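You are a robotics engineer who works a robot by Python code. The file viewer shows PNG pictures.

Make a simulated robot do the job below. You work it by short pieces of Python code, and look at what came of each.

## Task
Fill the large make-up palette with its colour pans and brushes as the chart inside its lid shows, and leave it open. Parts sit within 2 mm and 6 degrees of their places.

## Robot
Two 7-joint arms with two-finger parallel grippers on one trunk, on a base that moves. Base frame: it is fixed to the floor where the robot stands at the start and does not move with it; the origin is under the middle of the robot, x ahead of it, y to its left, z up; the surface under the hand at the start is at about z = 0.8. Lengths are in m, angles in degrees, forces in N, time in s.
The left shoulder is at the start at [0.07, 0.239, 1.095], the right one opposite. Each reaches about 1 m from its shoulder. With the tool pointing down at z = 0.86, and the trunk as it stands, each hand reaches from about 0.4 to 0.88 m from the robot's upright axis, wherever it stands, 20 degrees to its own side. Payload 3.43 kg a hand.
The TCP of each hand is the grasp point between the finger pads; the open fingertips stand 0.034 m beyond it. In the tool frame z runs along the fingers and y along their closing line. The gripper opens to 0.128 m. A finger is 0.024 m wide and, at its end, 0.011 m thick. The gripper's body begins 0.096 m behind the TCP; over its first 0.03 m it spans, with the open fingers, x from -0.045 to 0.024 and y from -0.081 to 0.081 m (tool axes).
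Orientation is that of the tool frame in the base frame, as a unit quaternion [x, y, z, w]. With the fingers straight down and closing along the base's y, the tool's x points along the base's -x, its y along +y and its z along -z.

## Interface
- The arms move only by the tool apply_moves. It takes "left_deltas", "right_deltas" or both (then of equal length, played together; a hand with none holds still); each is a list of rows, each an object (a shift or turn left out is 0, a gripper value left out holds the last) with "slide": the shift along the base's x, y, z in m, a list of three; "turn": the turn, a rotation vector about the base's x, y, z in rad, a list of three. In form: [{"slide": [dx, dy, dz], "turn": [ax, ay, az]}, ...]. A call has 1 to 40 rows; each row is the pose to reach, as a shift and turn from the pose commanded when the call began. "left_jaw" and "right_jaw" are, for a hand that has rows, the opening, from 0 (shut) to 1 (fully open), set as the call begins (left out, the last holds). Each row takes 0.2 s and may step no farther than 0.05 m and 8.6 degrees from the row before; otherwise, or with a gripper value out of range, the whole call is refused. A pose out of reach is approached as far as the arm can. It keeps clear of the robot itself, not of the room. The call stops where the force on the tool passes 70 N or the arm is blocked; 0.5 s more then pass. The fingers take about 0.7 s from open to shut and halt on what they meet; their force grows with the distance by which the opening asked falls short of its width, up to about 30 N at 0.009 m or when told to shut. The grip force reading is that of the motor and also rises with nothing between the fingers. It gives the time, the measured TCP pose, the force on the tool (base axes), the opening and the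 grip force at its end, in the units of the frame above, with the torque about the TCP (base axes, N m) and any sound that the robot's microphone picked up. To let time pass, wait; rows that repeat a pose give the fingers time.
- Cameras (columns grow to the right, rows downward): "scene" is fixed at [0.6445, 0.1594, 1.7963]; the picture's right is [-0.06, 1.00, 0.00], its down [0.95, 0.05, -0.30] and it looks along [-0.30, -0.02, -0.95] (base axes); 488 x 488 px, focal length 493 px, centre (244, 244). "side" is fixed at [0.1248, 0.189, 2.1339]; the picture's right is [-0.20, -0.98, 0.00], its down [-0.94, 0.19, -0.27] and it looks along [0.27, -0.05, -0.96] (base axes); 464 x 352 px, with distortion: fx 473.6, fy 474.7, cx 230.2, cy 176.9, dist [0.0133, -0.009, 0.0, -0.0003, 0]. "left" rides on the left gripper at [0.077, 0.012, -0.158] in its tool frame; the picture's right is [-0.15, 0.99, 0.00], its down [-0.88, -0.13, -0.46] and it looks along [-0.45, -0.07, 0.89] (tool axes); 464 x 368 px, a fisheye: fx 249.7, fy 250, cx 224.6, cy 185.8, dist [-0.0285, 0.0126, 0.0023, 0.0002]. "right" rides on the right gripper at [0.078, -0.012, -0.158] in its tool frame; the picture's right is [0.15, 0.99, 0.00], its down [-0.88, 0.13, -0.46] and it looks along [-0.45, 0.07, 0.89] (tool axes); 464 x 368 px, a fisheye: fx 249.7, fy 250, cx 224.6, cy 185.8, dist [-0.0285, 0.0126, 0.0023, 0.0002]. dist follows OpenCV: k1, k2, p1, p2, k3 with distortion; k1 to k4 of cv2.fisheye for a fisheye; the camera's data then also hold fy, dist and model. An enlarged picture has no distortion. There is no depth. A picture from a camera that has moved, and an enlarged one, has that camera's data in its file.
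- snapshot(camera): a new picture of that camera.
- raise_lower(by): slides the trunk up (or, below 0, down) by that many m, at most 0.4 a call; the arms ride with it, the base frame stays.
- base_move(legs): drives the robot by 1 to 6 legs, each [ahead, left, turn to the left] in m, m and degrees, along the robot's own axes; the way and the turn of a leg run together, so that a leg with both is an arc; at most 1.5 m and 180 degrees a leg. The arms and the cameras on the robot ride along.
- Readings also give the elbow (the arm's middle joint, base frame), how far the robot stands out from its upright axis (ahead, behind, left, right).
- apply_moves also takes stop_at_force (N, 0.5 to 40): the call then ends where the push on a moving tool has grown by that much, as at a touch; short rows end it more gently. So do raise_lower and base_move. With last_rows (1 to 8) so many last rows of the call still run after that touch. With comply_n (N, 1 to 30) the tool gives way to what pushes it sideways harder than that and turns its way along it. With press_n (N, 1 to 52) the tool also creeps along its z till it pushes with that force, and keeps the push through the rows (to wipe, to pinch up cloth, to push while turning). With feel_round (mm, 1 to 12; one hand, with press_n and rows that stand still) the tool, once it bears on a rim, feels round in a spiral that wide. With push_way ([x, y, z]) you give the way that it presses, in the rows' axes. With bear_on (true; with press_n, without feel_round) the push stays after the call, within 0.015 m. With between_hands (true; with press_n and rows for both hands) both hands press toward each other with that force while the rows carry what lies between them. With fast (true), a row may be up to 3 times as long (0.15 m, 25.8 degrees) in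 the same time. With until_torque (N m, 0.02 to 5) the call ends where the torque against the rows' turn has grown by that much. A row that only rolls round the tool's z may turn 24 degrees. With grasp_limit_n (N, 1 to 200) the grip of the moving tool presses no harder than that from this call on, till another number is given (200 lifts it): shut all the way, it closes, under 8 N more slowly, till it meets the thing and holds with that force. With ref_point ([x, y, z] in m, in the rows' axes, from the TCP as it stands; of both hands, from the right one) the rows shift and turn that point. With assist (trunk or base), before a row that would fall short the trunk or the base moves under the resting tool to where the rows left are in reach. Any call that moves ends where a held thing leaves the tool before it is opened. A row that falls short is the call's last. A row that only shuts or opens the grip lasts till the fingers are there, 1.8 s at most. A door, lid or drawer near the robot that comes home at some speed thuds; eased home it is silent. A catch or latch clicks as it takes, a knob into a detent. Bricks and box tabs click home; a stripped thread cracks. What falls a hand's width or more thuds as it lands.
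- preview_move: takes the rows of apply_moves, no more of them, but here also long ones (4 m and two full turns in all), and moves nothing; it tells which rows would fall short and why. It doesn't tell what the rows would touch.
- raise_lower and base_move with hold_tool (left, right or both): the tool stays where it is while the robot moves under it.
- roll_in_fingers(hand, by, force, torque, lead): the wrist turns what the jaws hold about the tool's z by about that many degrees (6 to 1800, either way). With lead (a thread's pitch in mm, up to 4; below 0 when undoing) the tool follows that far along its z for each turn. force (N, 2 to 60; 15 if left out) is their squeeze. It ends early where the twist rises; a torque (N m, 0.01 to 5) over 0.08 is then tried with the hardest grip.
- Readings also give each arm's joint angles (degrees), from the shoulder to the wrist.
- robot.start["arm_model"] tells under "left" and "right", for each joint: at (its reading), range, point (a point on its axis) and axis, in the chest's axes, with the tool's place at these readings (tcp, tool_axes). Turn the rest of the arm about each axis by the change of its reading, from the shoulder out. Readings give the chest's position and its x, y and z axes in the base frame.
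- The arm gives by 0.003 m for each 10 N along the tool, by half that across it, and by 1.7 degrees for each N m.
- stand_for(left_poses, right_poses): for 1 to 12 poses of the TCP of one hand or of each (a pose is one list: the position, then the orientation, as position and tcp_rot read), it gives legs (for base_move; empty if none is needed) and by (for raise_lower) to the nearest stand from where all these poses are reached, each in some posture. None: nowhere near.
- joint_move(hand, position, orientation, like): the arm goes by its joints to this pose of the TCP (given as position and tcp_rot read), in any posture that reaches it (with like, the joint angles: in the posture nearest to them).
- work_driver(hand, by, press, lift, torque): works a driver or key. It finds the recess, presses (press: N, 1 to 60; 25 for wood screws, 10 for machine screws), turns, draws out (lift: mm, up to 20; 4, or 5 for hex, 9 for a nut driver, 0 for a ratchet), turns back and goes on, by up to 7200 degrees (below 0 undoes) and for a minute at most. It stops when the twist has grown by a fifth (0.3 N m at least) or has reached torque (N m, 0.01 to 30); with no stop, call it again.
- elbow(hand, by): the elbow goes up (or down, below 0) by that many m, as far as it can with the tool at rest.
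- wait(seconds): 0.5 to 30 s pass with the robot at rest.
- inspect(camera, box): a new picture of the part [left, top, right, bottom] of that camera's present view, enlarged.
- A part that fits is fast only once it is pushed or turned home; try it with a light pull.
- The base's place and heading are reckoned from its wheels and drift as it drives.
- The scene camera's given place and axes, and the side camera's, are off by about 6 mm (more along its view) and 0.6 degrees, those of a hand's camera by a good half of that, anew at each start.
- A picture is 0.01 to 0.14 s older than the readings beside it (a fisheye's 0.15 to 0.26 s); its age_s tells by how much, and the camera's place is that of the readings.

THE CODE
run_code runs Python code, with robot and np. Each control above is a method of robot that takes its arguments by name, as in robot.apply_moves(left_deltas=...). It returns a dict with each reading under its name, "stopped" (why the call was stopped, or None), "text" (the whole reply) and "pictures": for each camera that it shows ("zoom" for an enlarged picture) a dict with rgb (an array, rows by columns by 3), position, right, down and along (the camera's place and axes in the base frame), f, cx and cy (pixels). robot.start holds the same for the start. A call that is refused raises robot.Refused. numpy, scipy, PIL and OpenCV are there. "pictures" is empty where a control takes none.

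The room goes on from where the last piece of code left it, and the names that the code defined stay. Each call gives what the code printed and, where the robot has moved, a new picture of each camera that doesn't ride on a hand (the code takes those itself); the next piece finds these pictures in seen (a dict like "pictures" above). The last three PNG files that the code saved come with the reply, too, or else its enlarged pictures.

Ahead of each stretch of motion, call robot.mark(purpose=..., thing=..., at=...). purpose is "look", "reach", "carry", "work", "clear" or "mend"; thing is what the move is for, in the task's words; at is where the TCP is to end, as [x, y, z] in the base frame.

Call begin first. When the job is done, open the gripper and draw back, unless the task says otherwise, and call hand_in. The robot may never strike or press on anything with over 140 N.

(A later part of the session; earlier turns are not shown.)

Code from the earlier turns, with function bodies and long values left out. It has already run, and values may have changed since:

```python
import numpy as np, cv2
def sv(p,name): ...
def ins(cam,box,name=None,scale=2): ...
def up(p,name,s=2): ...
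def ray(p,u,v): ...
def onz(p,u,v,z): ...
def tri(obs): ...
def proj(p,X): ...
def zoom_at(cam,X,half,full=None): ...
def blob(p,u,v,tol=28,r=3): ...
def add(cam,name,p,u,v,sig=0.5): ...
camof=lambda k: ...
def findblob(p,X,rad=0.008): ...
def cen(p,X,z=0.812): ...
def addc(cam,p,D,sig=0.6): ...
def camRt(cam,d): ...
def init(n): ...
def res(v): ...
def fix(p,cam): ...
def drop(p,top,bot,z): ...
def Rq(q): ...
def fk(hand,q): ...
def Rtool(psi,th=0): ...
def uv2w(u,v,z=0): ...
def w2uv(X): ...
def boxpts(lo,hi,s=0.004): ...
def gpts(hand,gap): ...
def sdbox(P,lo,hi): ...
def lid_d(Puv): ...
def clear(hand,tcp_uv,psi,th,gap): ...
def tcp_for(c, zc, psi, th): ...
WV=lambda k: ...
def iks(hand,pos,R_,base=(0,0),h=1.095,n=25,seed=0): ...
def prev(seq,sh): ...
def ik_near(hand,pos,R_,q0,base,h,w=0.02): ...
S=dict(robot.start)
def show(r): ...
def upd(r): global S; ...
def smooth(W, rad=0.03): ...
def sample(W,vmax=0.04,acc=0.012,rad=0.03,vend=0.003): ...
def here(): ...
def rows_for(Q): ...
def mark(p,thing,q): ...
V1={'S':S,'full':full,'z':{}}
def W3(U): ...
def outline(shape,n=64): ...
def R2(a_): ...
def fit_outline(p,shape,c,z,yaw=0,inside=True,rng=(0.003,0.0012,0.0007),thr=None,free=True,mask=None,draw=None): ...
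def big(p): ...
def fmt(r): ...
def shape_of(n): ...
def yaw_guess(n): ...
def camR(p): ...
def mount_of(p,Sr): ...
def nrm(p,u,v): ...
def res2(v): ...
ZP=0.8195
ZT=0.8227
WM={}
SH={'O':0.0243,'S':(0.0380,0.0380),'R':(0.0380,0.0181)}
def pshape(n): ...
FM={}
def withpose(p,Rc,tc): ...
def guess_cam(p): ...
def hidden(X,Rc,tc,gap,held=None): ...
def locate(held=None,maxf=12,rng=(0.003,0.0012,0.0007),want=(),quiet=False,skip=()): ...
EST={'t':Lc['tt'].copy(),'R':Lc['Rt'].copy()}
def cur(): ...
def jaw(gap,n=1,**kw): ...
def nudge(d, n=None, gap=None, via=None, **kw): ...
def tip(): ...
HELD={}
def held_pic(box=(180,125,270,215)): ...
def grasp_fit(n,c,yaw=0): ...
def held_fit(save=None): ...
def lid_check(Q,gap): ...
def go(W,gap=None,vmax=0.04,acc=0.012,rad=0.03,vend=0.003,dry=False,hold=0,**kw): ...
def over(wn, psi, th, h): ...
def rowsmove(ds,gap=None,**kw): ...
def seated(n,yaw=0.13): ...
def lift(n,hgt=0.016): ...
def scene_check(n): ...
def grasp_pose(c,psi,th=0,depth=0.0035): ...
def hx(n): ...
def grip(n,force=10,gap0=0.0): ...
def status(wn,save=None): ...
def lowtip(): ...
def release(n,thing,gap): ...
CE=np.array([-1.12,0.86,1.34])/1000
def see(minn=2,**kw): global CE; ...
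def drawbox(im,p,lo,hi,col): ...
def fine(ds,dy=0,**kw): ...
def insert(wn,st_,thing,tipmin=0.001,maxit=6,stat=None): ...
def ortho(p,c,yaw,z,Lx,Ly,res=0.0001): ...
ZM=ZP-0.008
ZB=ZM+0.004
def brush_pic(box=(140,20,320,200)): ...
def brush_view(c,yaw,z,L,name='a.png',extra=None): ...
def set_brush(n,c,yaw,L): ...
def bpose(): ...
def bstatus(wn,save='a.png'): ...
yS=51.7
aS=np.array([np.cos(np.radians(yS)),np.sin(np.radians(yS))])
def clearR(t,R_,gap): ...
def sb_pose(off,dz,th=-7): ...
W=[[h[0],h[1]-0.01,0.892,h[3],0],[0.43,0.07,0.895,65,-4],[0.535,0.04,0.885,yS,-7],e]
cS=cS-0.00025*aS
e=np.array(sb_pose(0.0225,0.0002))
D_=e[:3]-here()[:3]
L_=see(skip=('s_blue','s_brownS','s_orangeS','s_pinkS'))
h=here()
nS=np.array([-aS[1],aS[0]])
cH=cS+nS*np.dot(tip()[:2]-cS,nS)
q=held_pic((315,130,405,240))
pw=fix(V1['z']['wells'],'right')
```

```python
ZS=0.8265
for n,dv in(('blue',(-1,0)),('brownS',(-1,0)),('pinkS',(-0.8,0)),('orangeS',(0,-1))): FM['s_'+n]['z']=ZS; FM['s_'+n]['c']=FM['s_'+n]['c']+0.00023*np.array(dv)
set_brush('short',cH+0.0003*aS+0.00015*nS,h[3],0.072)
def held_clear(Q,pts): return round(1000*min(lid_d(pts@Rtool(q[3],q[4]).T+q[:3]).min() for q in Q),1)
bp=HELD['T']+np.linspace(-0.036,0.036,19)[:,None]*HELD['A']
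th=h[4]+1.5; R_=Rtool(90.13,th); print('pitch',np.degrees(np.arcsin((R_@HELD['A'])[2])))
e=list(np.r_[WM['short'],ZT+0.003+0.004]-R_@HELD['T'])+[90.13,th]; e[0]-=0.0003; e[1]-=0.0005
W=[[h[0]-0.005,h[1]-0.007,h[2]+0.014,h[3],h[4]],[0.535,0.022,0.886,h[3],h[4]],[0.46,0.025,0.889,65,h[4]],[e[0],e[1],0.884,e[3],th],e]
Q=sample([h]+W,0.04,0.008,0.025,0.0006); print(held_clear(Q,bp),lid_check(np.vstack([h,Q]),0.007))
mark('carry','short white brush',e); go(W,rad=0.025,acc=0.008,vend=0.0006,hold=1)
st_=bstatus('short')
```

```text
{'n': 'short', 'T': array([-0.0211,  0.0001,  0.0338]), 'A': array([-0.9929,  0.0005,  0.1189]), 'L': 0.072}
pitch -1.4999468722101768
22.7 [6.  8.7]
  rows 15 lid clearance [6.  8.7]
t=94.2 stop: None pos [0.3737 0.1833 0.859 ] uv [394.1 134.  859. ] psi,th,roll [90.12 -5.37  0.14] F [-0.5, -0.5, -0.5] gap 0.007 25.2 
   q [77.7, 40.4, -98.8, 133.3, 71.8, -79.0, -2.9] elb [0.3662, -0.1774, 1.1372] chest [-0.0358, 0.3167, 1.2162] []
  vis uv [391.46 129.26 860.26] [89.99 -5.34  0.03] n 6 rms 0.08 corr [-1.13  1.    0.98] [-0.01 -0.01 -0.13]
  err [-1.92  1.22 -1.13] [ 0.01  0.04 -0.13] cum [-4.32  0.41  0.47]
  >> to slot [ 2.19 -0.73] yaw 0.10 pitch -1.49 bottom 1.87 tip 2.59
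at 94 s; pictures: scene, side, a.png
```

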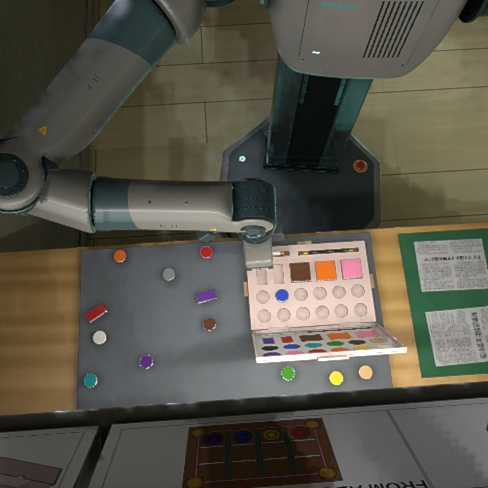

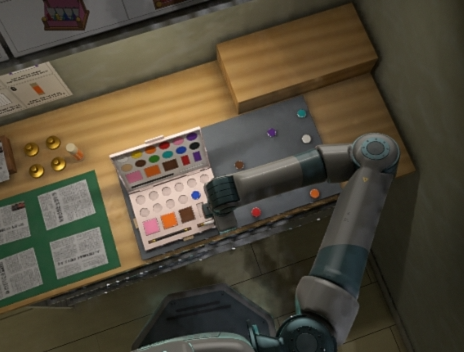

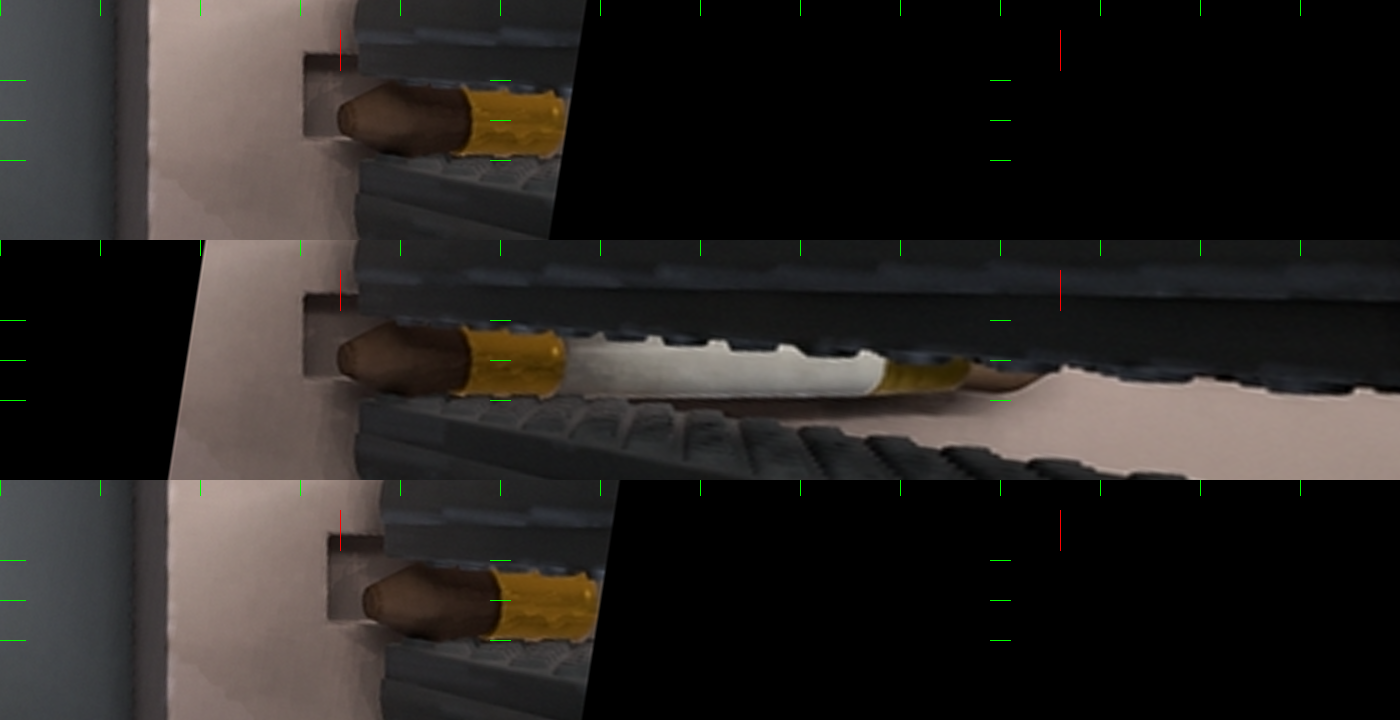

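```python
d,dy,b=st_
D_=np.r_[d*0.8,-0.0003]; mark('carry','short white brush',here()[:3]+D_); fine([D_*0.5,D_*0.9,D_,D_]); d,dy,b=bstatus('short')
```

```text
move [ 1.75 -0.58 -0.3 ]  F [-0.3, 0.7, -0.9] gap 0.007
  vis uv [393.55 127.92 859.61] [89.97 -5.4   0.06] n 8 rms 0.07 corr [-0.25  1.22 -1.82] [ 0.01 -0.02 -0.11]
  err [ 0.34 -0.76 -0.35] [ 0.06  0.04 -0.03] cum [-3.98 -0.34  0.12]
  >> to slot [0.1  0.58] yaw 0.13 pitch -1.43 bottom 1.25 tip 1.93
at 95 s; pictures: scene, side, a.png
```

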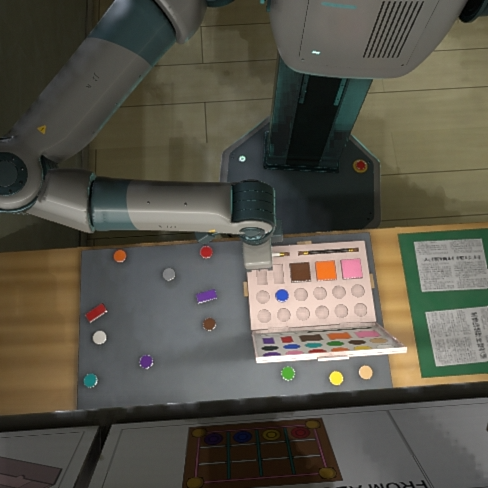

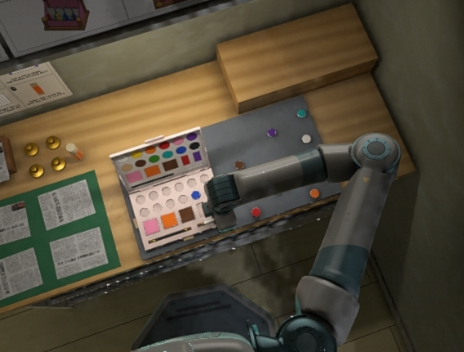

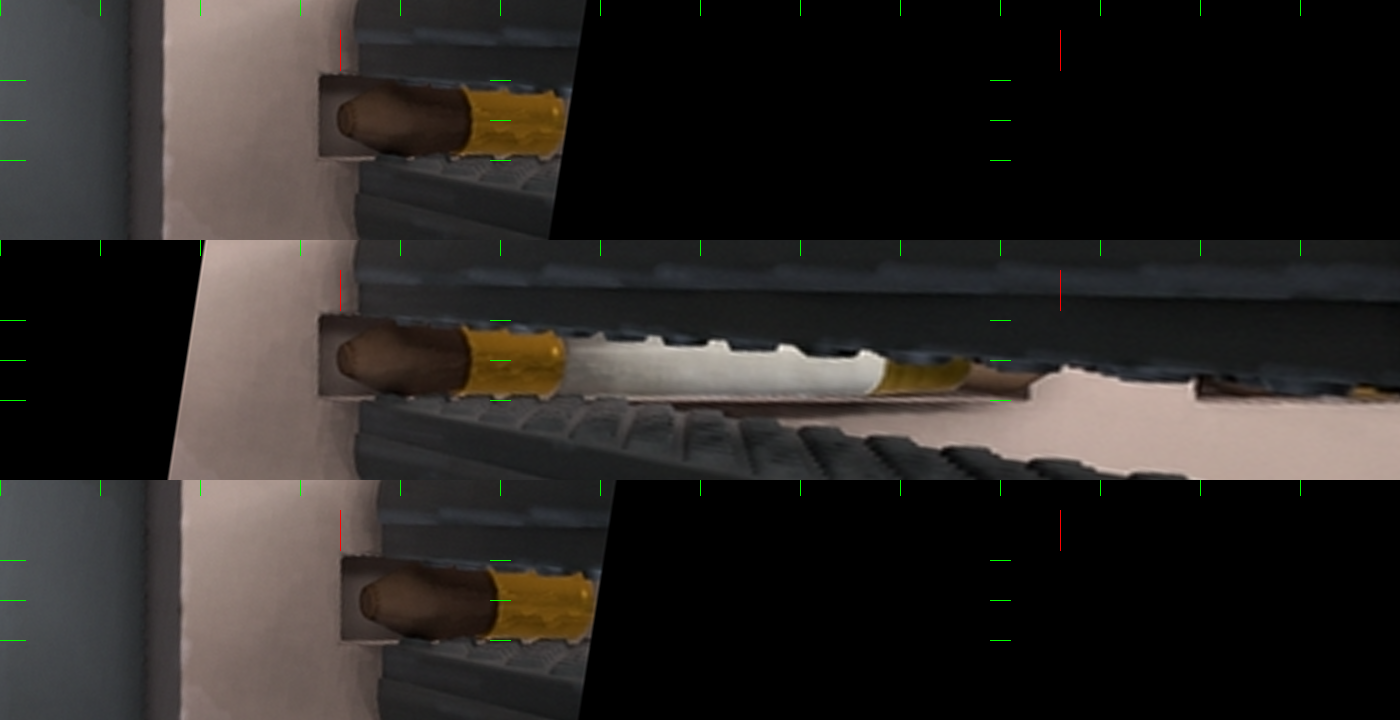

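```python
de=np.array([0.0,0.0004]); ds=[np.r_[de,-z] for z in(0.0005,0.0013,0.0021,0.0028,0.0034)]
mark('carry','short white brush',here()[:3]+ds[-1]); fine(ds,stop_at_force=2.5); d,dy,b=bstatus('short')
```

```text
move [ 0.   0.4 -3.4]  F [0.8, 1.2, 0.3] gap 0.007
  vis uv [394.11 127.59 858.59] [89.93 -5.38  0.12] n 6 rms 0.11 corr [-0.21 -0.28  0.83] [-0.01 -0.04 -0.14]
  err [ 0.56 -0.73  2.38] [-0.02  0.05 -0.03] cum [-3.42 -1.07  2.5 ]
  >> to slot [-0.45  0.91] yaw 0.16 pitch -1.44 bottom 0.22 tip 0.92
at 97 s; pictures: scene, side, a.png
```

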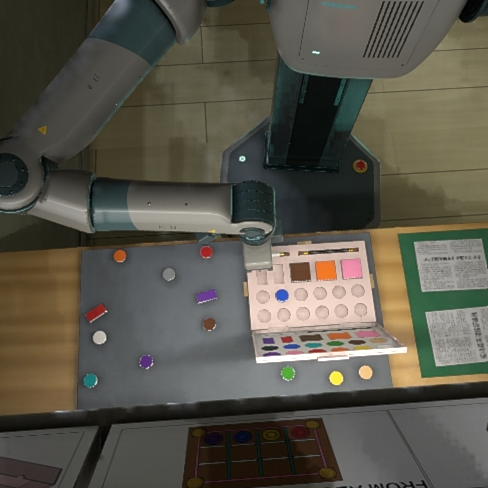

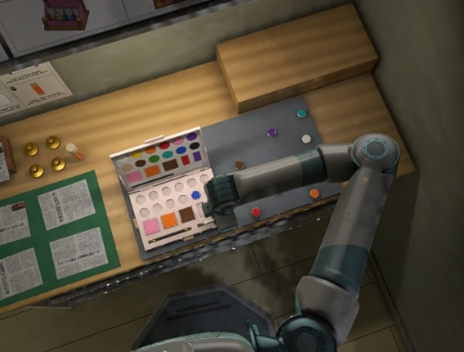

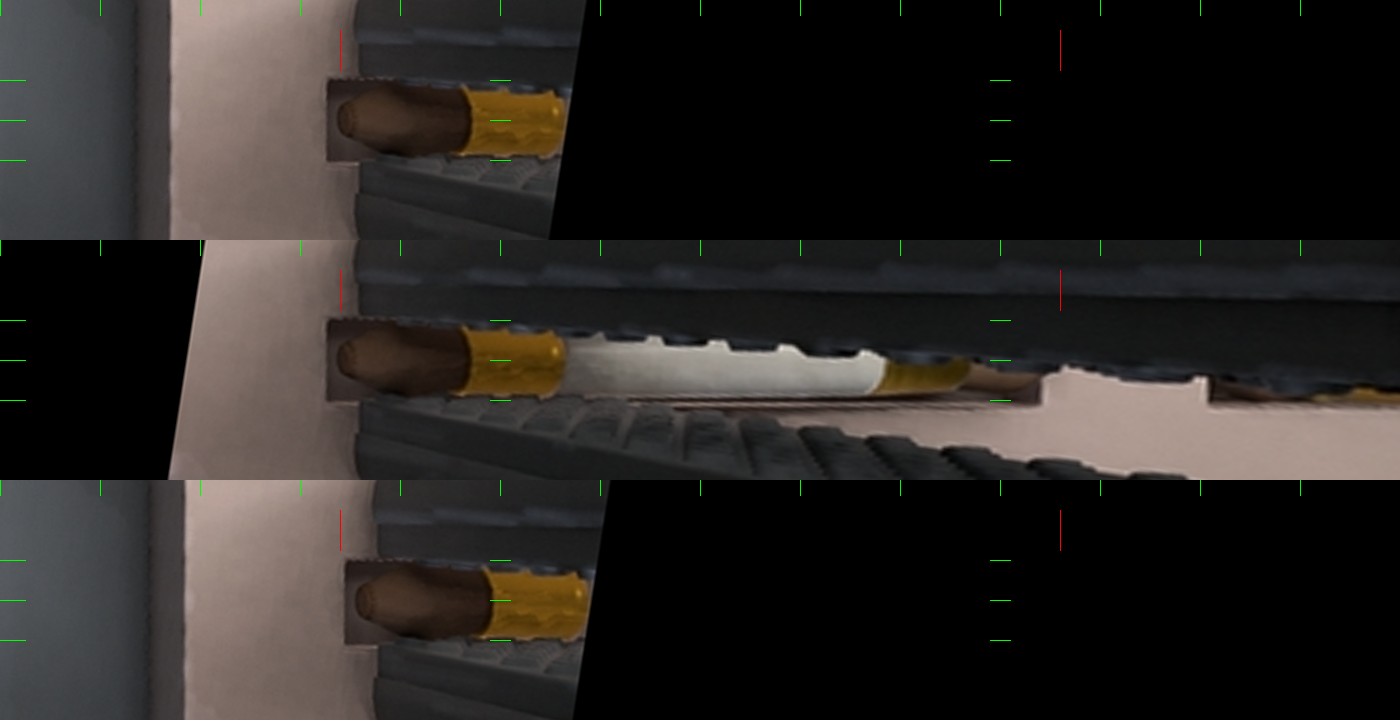

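```python
ds=[np.r_[-0.0002,0.0005,0],np.r_[-0.0003,0.0008,-0.0003],np.r_[-0.0003,0.0008,-0.0009],np.r_[-0.0003,0.0008,-0.0012]]
mark('carry','short white brush',here()[:3]+ds[-1]); fine(ds,stop_at_force=3.5); d,dy,b=bstatus('short')
```

```text
move [-0.3  0.8 -1.2]  F [-0.8, -0.4, 1.2] gap 0.007
  vis uv [393.69 128.62 857.49] [90.   -5.36  0.07] n 6 rms 0.07 corr [ 0.58  1.13 -0.53] [ 0.   -0.03 -0.05]
  err [-0.12  0.24  0.1 ] [-0.02 -0.05  0.06] cum [-3.54 -0.84  2.6 ]
  >> to slot [-0.02 -0.11] yaw 0.10 pitch -1.47 bottom -0.89 tip -0.18
at 98 s; pictures: scene, side, a.png
```

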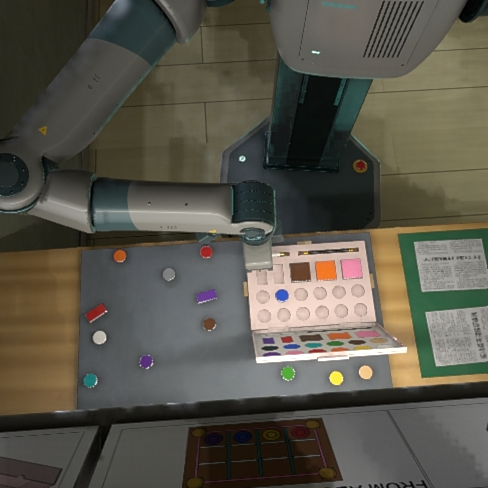

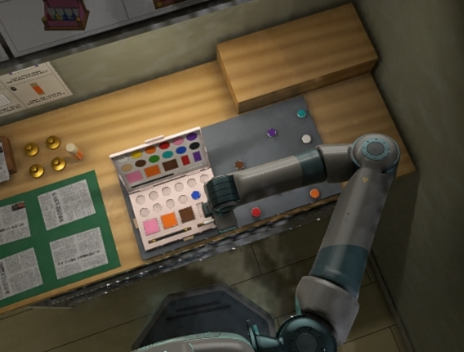

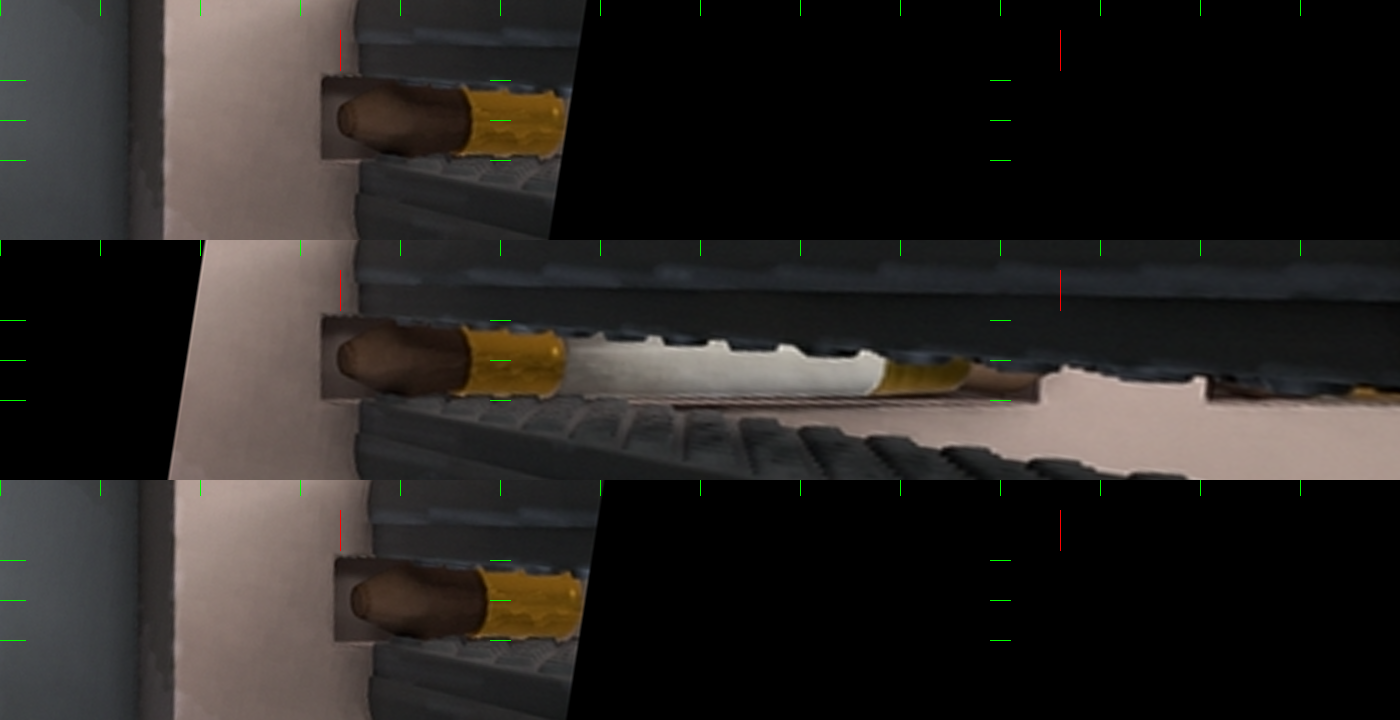

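```python
mark('clear','short white brush',here()); jaw(0.0125); see(held=(-0.063,0.063))
brush_view(WM['short'],90.13,ZT,0.072,'a.png')
```

```text
t=98.3 stop: None pos [0.3762 0.1824 0.8569] uv [396.4 132.8 856.9] psi,th,roll [90.12 -5.36 -0.02] F [-0.4, -0.2, 3.2] gap 0.0132 0.3 
   q [77.4, 40.5, -98.8, 133.0, 71.4, -78.8, -3.3] elb [0.3691, -0.1761, 1.1358] chest [-0.036, 0.317, 1.2162] []
  vis uv [393.6  128.56 857.72] [90.03 -5.4  -0.12] n 5 rms 0.12 corr [ 0.09  0.4  -0.4 ] [-0.01 -0.03 -0.15]
  err [-0.09 -0.06  0.23] [ 0.07 -0.18  0.01] cum [-3.63 -0.9   2.83]
at 98 s; pictures: scene, side, a.png
```

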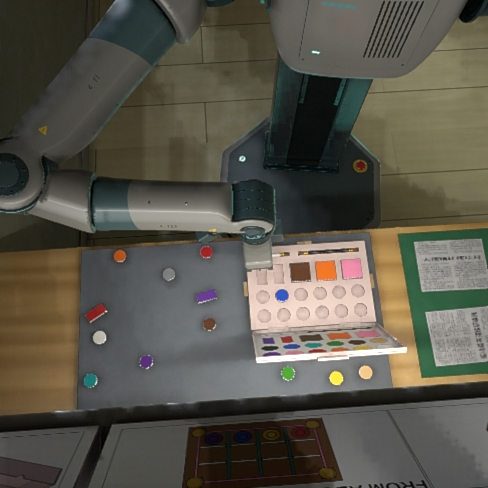

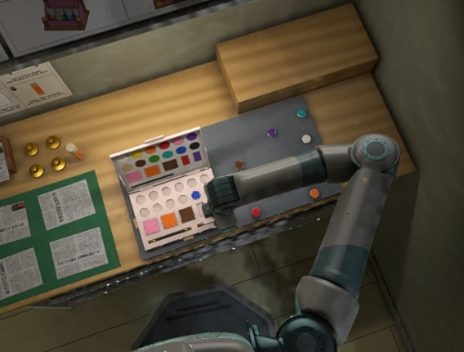

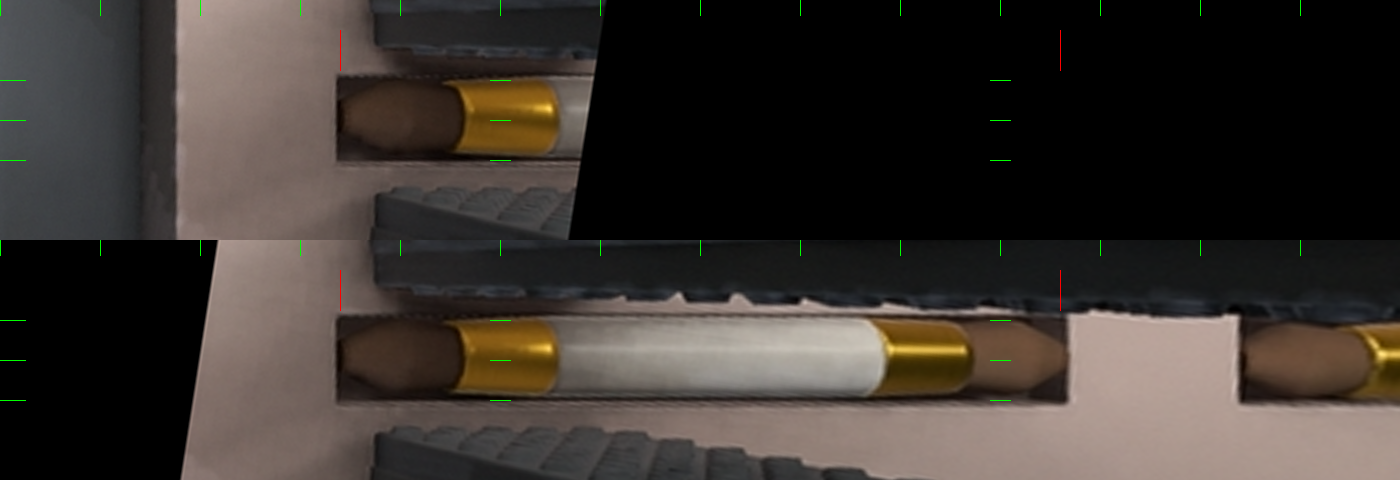

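```python
def at_pan(n,save='b.png'):
    f=FM['p_'+n]; L_=see(want=('p_'+n,)); q=held_pic(); up(q,save); r=fit_outline(q,pshape(n),f['c'],ZP,f['yaw'])
    h=here(); rel=None if r is None else (r['c']-tip()[:2])@R2(h[3])
    dep=ZP-(lowtip()+ZT); print('  pan',fmt(r),'rel tip',None if r is None else (rel*1000).round(2),'depth %.2f'%(dep*1000)); return r,rel,dep
def reach(n,thing,psi,W,gap=0.040,th=0,depth=0.003,pre=(0.0012,0.0014),**kw):
    f=FM['p_'+n]; scene_check(n); e=grasp_pose(f['c'],psi,th,depth); e[0]+=pre[0]; e[1]+=pre[1]; h=here()
    W=[[h[0],h[1]-0.008,0.892,h[3],h[4]]]+W+[[e[0],e[1],0.892,psi,th],e]
    mark('reach',thing,e); go(W,gap=gap,rad=0.028,vend=0.0008,**kw); return at_pan(n)
lift('short white brush')
r,rel,dep=reach('teal','teal round pan',0,[[0.47,-0.02,0.9,50,-2]])
```

```text
t=99.4 stop: None pos [0.3761 0.1839 0.8728] uv [396.5 134.3 872.8] psi,th,roll [90.12 -5.36 -0.02] F [0.4, 0.7, 0.2] gap 0.0127 0.1 
   q [78.8, 40.4, -97.7, 133.9, 73.4, -79.8, -2.7] elb [0.3696, -0.1724, 1.1437] chest [-0.0357, 0.3168, 1.2161] []
  scene teal (array([-0.06,  0.24]), 64)
  rows 18 lid clearance [ 97.2 118. ]
t=104.2 stop: None pos [ 0.641  -0.1232  0.8478] uv [ 620.  -204.1  847.8] psi,th,roll [0.11 0.11 0.01] F [-0.8, 0.1, 0.0] gap 0.0402 0.0 
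   q [78.7, 50.2, -91.5, 74.3, 85.6, -78.2, 17.2] elb [0.3263, -0.2313, 1.1575] chest [-0.0346, 0.3157, 1.2149] []
  vis uv [ 617.66 -210.19  847.97] [ 0.15  0.1  -0.11] n 3 rms 0.04 corr [-0.52 -1.9  -0.4 ] [ 0.    0.01 -0.08]
  err [-0.16 -1.53 -2.53] [-0.12  0.09  0.15] cum [-3.79 -2.42  0.3 ]
  pan c=[ 616.59 -210.07] yaw=0.03 grow=0.00 n=59 rms=0.05 rel tip [-1.01  0.18] depth 5.55
at 104 s; pictures: scene, side, b.png
```

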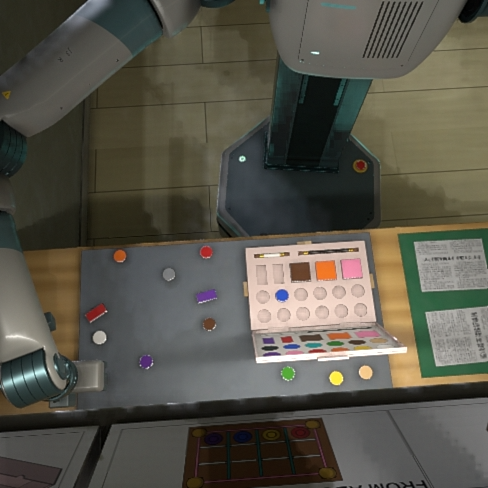

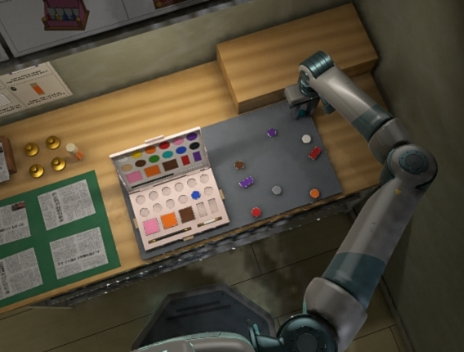

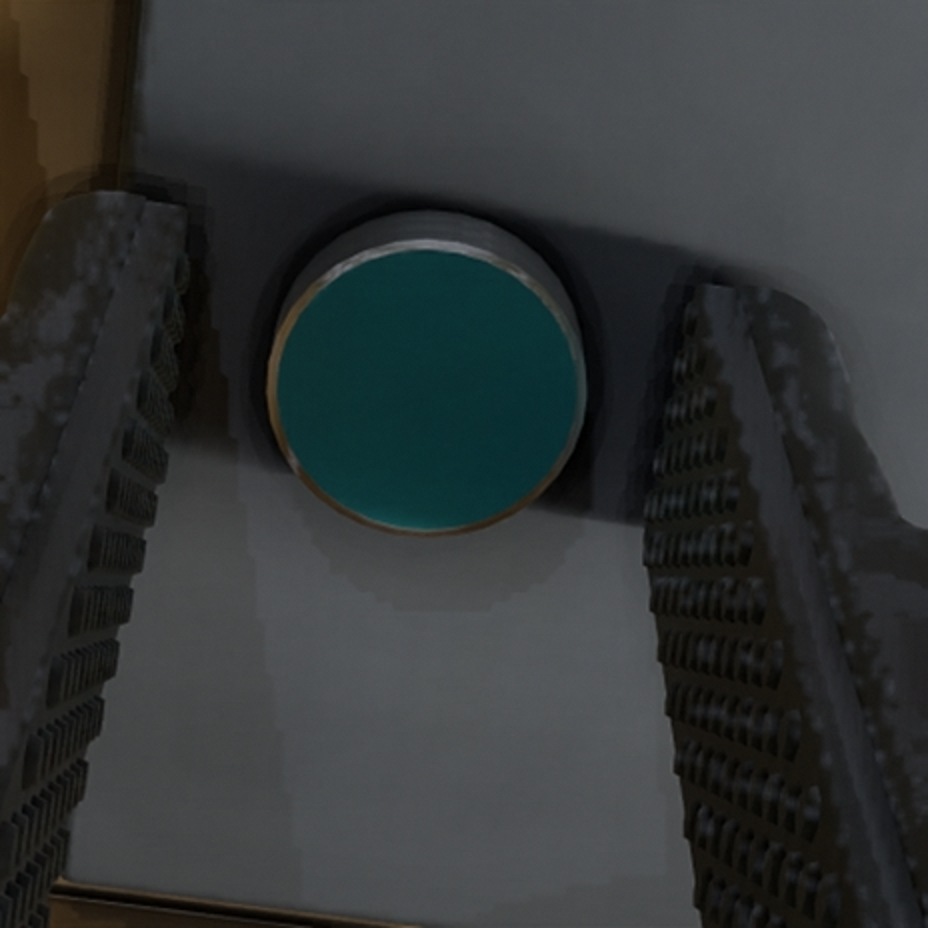

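```python
CB={'mat':np.array([-3.6,-1.6,1.2])/1000,'pal':np.array([-3.0,0.0,1.7])/1000}
_go=go
def go2(W,site,**kw):
    global CE
    sh=CE-CB[site]; W=[list(np.array(w[:3])+sh)+list(w[3:]) for w in W]; r=_go(W,**kw)
    if r['stopped'] is None: EST['t']=EST['t']-uv2w(*sh); CE=CB[site].copy()
    return r
def reach(n,thing,psi,W,gap=0.040,th=0,depth=0.003,**kw):
    f=FM['p_'+n]; scene_check(n); e=grasp_pose(f['c'],psi,th,depth); h=here()
    W=[[h[0],h[1]-0.008,0.892,h[3],h[4]]]+W+[[e[0],e[1],0.892,psi,th],e]
    mark('reach',thing,e); go2(W,'mat',gap=gap,rad=0.028,vend=0.0008,**kw); return at_pan(n)
def carry(n,thing,psi,W,th=0,first=None,**kw):
    h=here(); e=over(n,psi,th,0.0022)
    W=[first or [h[0],h[1],0.889,h[3],h[4]]]+W+[[e[0],e[1],e[2]+0.024,psi,th],e]
    mark('carry',thing,e); go2(W,'pal',rad=0.025,vend=0.0006,hold=1,**kw); return status(n,'a.png')
_fine=fine
def insert(wn,st_,thing,tipmin=0.001,maxit=6,stat=None,bias=(0,0)):
    global CE
    stat=stat or status; d,dy,b=st_; hist=[CB['pal'][:2].copy()]
    for it in range(maxit+1):
        goal=max(min(b-(lowtip()-tipmin),-0.0018),-0.0033)
        if b<-0.001 and b<goal+0.0012: print('  IN, bottom %.2f tip %.2f'%(b*1000,lowtip()*1000)); return True
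        if it==maxit: return False
        d=d+np.array(bias); dy=dy if abs(dy)>0.3 else 0; e=np.linalg.norm(d); hist+= [CE[:2].copy()]*2
        de=d+np.clip(CE[:2]-np.mean(hist,0),-0.001,0.001); zc=np.clip(0.5*(CE[2]-CB['pal'][2]),-0.0006,0.0006)
        if b<-0.0006:
            D=np.r_[0.4*d,goal-b]; n=max(2,int(np.ceil(abs(D[2])/0.0012))); ds=[D*(i+1)/n for i in range(n)]; kw=dict(stop_at_force=4)
        elif b<0.0003:
            dz=max(goal-b,-0.0017); ds=[np.r_[d*0.6,dz*0.2],np.r_[d*1.1,dz*0.5],np.r_[d*1.15,dz]]; kw=dict(stop_at_force=6)
        elif e>0.0019:
            D=np.r_[de,min(0.0014-b+zc,0)]; ds=[D*s for s in(0.45,0.85,0.97,1)]; kw={}
        else:
            dz=goal-b+zc; ds=[np.r_[de*0.7,-max(b-0.0018,0)*0.5],np.r_[de,-max(b-0.0018,0)]] if e>0.0004 else []
            z0=ds[-1][2] if ds else 0; n=max(2,int(np.ceil(abs(dz-z0)/0.0012)))
            ds+=[np.r_[de,z0+(dz-z0)*(i+1)/n] for i in range(n)]; kw=dict(stop_at_force=3)
        mark('carry',thing,here()[:3]+ds[-1]); r=fine(ds,dy,**kw)
        d,dy,b=stat(wn,'a.png')
        if r['stopped']: CE[2]=CB['pal'][2]
D_=np.array([0,0,0.0022]); mark('reach','teal round pan',here()[:3]+D_); fine([D_*0.7,D_])
r=grip('teal'); print('depth',(0.034-HELD['T'][2])*1000)
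st_=carry('teal','teal round pan',0,[[0.50,0.0,0.895,0,0]])
```

```text
move [0.  0.  2.2]  F [0.1, -0.1, 0.4] gap 0.0402
t=106.6 stop: None pos [ 0.6423 -0.1214  0.8495] uv [ 621.5 -202.5  849.5] psi,th,roll [0.11 0.23 0.01] F [-0.4, -0.1, 0.7] gap 0.0252 7.7 
   q [78.9, 50.0, -91.3, 74.0, 85.8, -78.7, 17.1] elb [0.3244, -0.2325, 1.1585] chest [-0.0346, 0.3157, 1.2149] []
  vis uv [ 619.01 -209.09  850.4 ] [0.16 0.36 0.  ] n 2 rms 0.00 corr [-0.47 -1.67  0.16] [-0.  0. -0.]
  err [1.35 1.09 0.23] [0.08 0.27 0.01] cum [-2.44 -1.33  0.53]
  held c=[ 616.67 -209.21] yaw=-0.03 grow=-0.00 n=56 rms=0.05 tool [ 2.14 -0.11 30.91] dyaw -0.19
depth 3.088364683389855
  rows 18 lid clearance [47.  66.2]
t=111.0 stop: None pos [0.4535 0.2697 0.8642] uv [484.3 209.5 864.2] psi,th,roll [ 0.22 -0.13  0.22] F [0.5, -0.3, 0.1] gap 0.0251 9.6 
   q [78.0, 24.4, -94.4, 114.9, 75.8, -86.0, 84.2] elb [0.4253, -0.0683, 1.1303] chest [-0.0348, 0.3173, 1.2175] []
  vis uv [482.11 205.09 863.86] [-0.03 -0.18  0.08] n 12 rms 0.06 corr [ 0.29  0.94 -0.53] [-0.06 -0.03 -0.14]
  err [1.37 1.04 0.05] [ 0.1  -0.17 -0.02] cum [-1.63  1.04  1.75]
  held c=[479.57 205.  ] yaw=-0.18 grow=0.01 n=64 rms=0.05 shift in hand [-0.5  -0.02] bottom over tray 2.24
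  >> to well [-0.97 -1.06] yaw 0.00 bottom 2.24
at 111 s; pictures: scene, side, a.png
```

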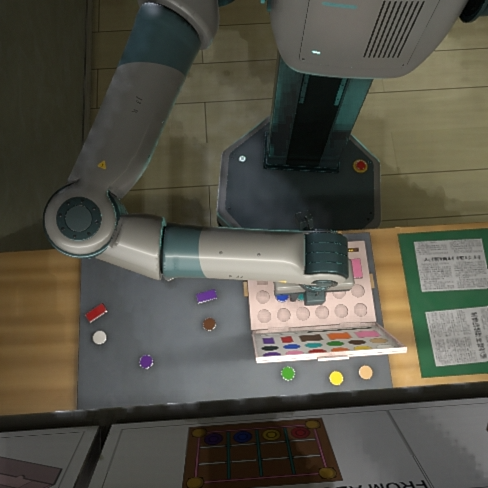

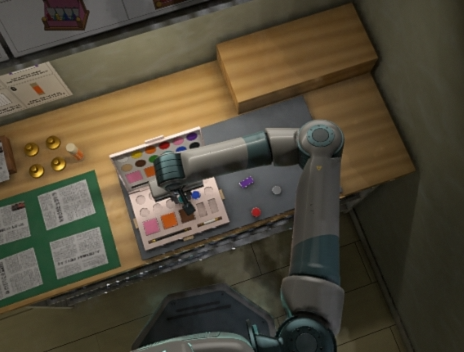

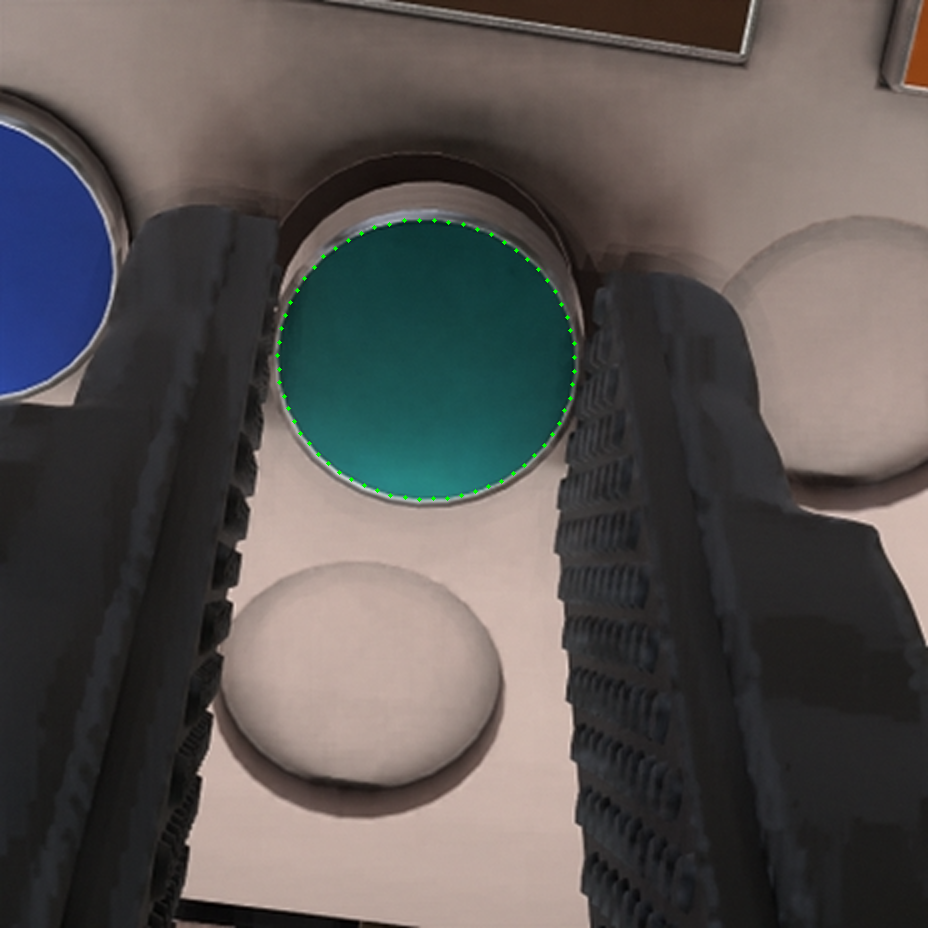

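```python
ok=insert('teal',st_,'teal round pan',tipmin=0.003,bias=(0,0.0001)); print(ok)
if ok: r=release('teal','teal round pan',S['right_finger_gap']+0.0033)
```

```text
move [-0.51 -0.62 -4.1 ] stop F [0.3, 1.0, 0.0] gap 0.0251
  vis uv [481.32 203.2  861.27] [-0.03 -0.2   0.13] n 12 rms 0.07 corr [ 0.03 -0.   -0.23] [-0.1  -0.03 -0.03]
  err [-0.28 -1.27  1.51] [ 0.05 -0.01 -0.  ] cum [-1.91 -0.23  3.26]
  held c=[478.91 203.2 ] yaw=-0.20 grow=0.10 n=64 rms=0.08 shift in hand [-0.38  0.03] bottom over tray -0.35
  >> to well [-0.31  0.74] yaw 0.00 bottom -0.35
  move [-0.35  0.97 -1.53]  F [2.0, 0.4, 1.6] gap 0.0251
  vis uv [481.02 203.06 861.51] [-0.03 -0.23  0.09] n 12 rms 0.05 corr [ 0.53 -0.55 -0.87] [-0.11 -0.03 -0.09]
  err [ 0.06 -1.1   1.77] [-0.04 -0.04 -0.01] cum [-1.85 -1.33  3.47]
  held c=[478.63 203.02] yaw=-0.23 grow=0.11 n=64 rms=0.08 shift in hand [-0.38  0.02] bottom over tray -0.11
  >> to well [-0.03  0.92] yaw 0.00 bottom -0.11
  move [-0.03  1.17 -1.7 ]  F [0.1, -0.1, -0.1] gap 0.0251
  vis uv [480.74 203.79 859.23] [-0.01 -0.14  0.05] n 12 rms 0.09 corr [-0.91 -0.94  0.21] [-0.02 -0.06 -0.12]
  err [-0.24 -0.45 -0.58] [-0.04  0.09  0.03] cum [-2.1  -1.78  2.89]
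  held c=[478.4  203.73] yaw=-0.21 grow=0.06 n=64 rms=0.06 shift in hand [-0.28  0.03] bottom over tray -2.39
  >> to well [0.2 0.2] yaw 0.00 bottom -2.39
  IN, bottom -2.39 tip 2.50
True
t=115.1 stop: None pos [0.4507 0.2697 0.8573] uv [481.5 209.9 857.3] psi,th,roll [ 0.22 -0.12  0.11] F [0.6, 1.0, 0.6] gap 0.0278 0.0 
   q [77.4, 24.3, -94.7, 114.8, 75.1, -85.8, 84.2] elb [0.427, -0.0659, 1.1242] chest [-0.0348, 0.3173, 1.2175] []
  vis uv [480.52 204.29 857.79] [-0.03 -0.09 -0.01] n 12 rms 0.08 corr [1.24 0.77 0.09] [-0.02 -0.02 -0.14]
  err [-0.22  0.5  -1.44] [-0.07  0.04 -0.02] cum [-2.31 -1.28  1.45]
  seated teal c=[478.43 204.05] yaw=0.13 grow=-0.04 n=64 rms=0.04 off [-0.17  0.11]
at 115 s; pictures: scene, side, a.png
```

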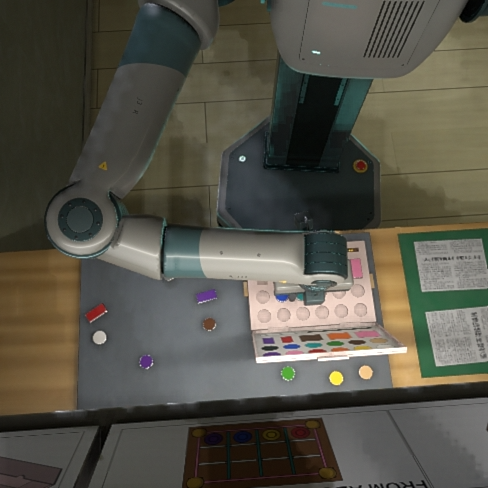

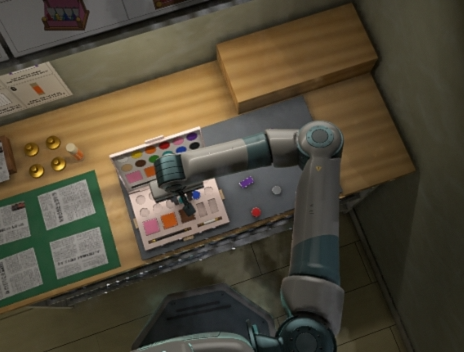

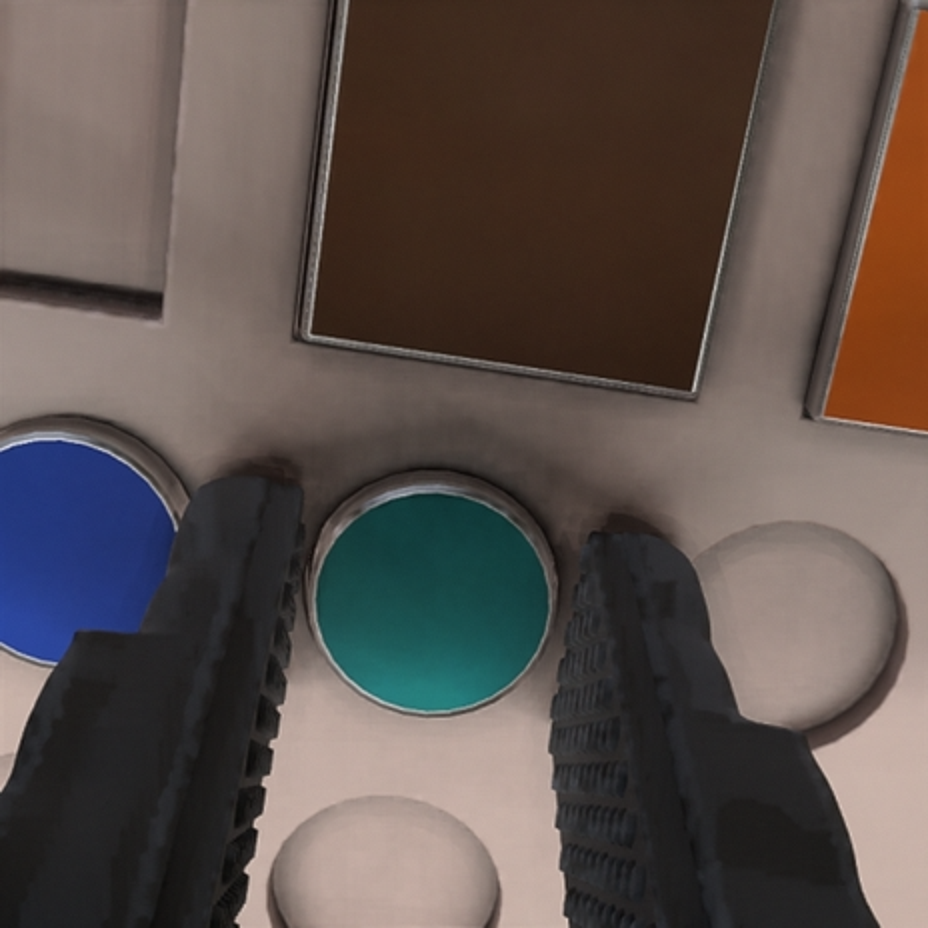

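```python
lift('teal round pan')
FM['p_black']=dict(shape=SH['O'],c=np.array([0.5865,0.1512]),z=ZP,yaw=0,inside=True,loose=True)
FM['p_pink']=dict(shape=SH['O'],c=np.array([0.5937,0.2116]),z=ZP,yaw=0,inside=True,loose=True)
g=grasp_pose(FM['p_black']['c'],0,28,0.0055); e=[g[0]+0.045,g[1],g[2]+0.028,0,28]; h=here()
W=[[h[0],h[1]-0.008,0.892,0,0],[0.485,0.02,0.897,0,3],[0.58,0.005,0.897,0,20],[0.645,0.04,0.893,0,28],[e[0]+0.004,e[1]-0.01,e[2]+0.006,0,28],e]
Q,tx=go(W,gap=0.038,rad=0.03,dry=True); print(tx)
F_,B_=gpts('right',0.038); print('riser',min(sdbox(np.vstack([F_,B_])@Rtool(q[3],q[4]).T+q[:3],[0.677,-0.5,0.8],[0.9,-0.033,0.888]).min() for q in Q))
mark('reach','black round pan',e); go2(W,'mat',gap=0.038,rad=0.03,vend=0.002)
L_=see(want=('p_black','p_pink')); up(L_['full'],'a.png')
for n,r in L_['fits'].items(): print(n,fmt(r))
q=held_pic((190,110,340,230)); up(q,'b.png')
```

```text
t=116.3 stop: None pos [0.4529 0.2709 0.8729] uv [483.8 210.8 872.9] psi,th,roll [ 0.22 -0.12  0.11] F [0.2, -0.8, -0.4] gap 0.0278 0.1 
   q [78.6, 24.2, -93.7, 115.5, 76.7, -86.8, 84.7] elb [0.4282, -0.0687, 1.1383] chest [-0.0348, 0.3173, 1.2175] []
  rows 16 lid clearance [41.8 25.8]
every row is in reach
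riser 0.051425213686304684
  rows 16 lid clearance [42.4 26. ]
t=119.8 stop: None pos [0.6172 0.2369 0.8785] uv [642.4 156.1 878.5] psi,th,roll [ 0.31 27.86 -0.11] F [-0.2, -0.2, -0.8] gap 0.0379 0.0 
   q [80.8, 7.8, -93.0, 49.4, 101.5, -103.6, 35.3] elb [0.4577, 0.0504, 1.1457] chest [-0.0339, 0.3175, 1.2175] []
  vis uv [640.62 150.33 879.69] [ 0.2  27.85 -0.14] n 10 rms 0.19 corr [ 1.51 -3.57  0.93] [ 0.01 -0.05 -0.07]
  err [ 1.55 -0.87  2.04] [-0.1  -0.16  0.27] cum [-2.05 -2.47  3.24]
p_black c=[585.01 152.02] yaw=-0.02 grow=-0.01 n=64 rms=0.04
p_green c=[628.09 164.85] yaw=0.01 grow=-0.11 n=51 rms=0.05
p_yellow c=[642.6  255.61] yaw=0.02 grow=0.01 n=55 rms=0.10
p_tan c=[635.7  313.05] yaw=0.01 grow=0.07 n=62 rms=0.09
s_blue c=[478.75 165.68] yaw=-0.01 grow=0.12 n=61 rms=0.08
w_black c=[478.79 127.9 ] yaw=0.12 grow=-0.11 n=64 rms=0.06
s_teal c=[478.47 204.13] yaw=-0.02 grow=0.13 n=60 rms=0.09
w_green c=[478.51 242.03] yaw=0.13 grow=-0.08 n=64 rms=0.07
w_brown c=[478.44 280.03] yaw=0.15 grow=-0.09 n=64 rms=0.07
w_tan c=[478.31 318.07] yaw=0.12 grow=-0.11 n=64 rms=0.08
s_orangeS c=[433.49 258.61] yaw=-0.10 grow=-0.03 n=63 rms=0.12
at 120 s; pictures: scene, side, a.png, b.png
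```

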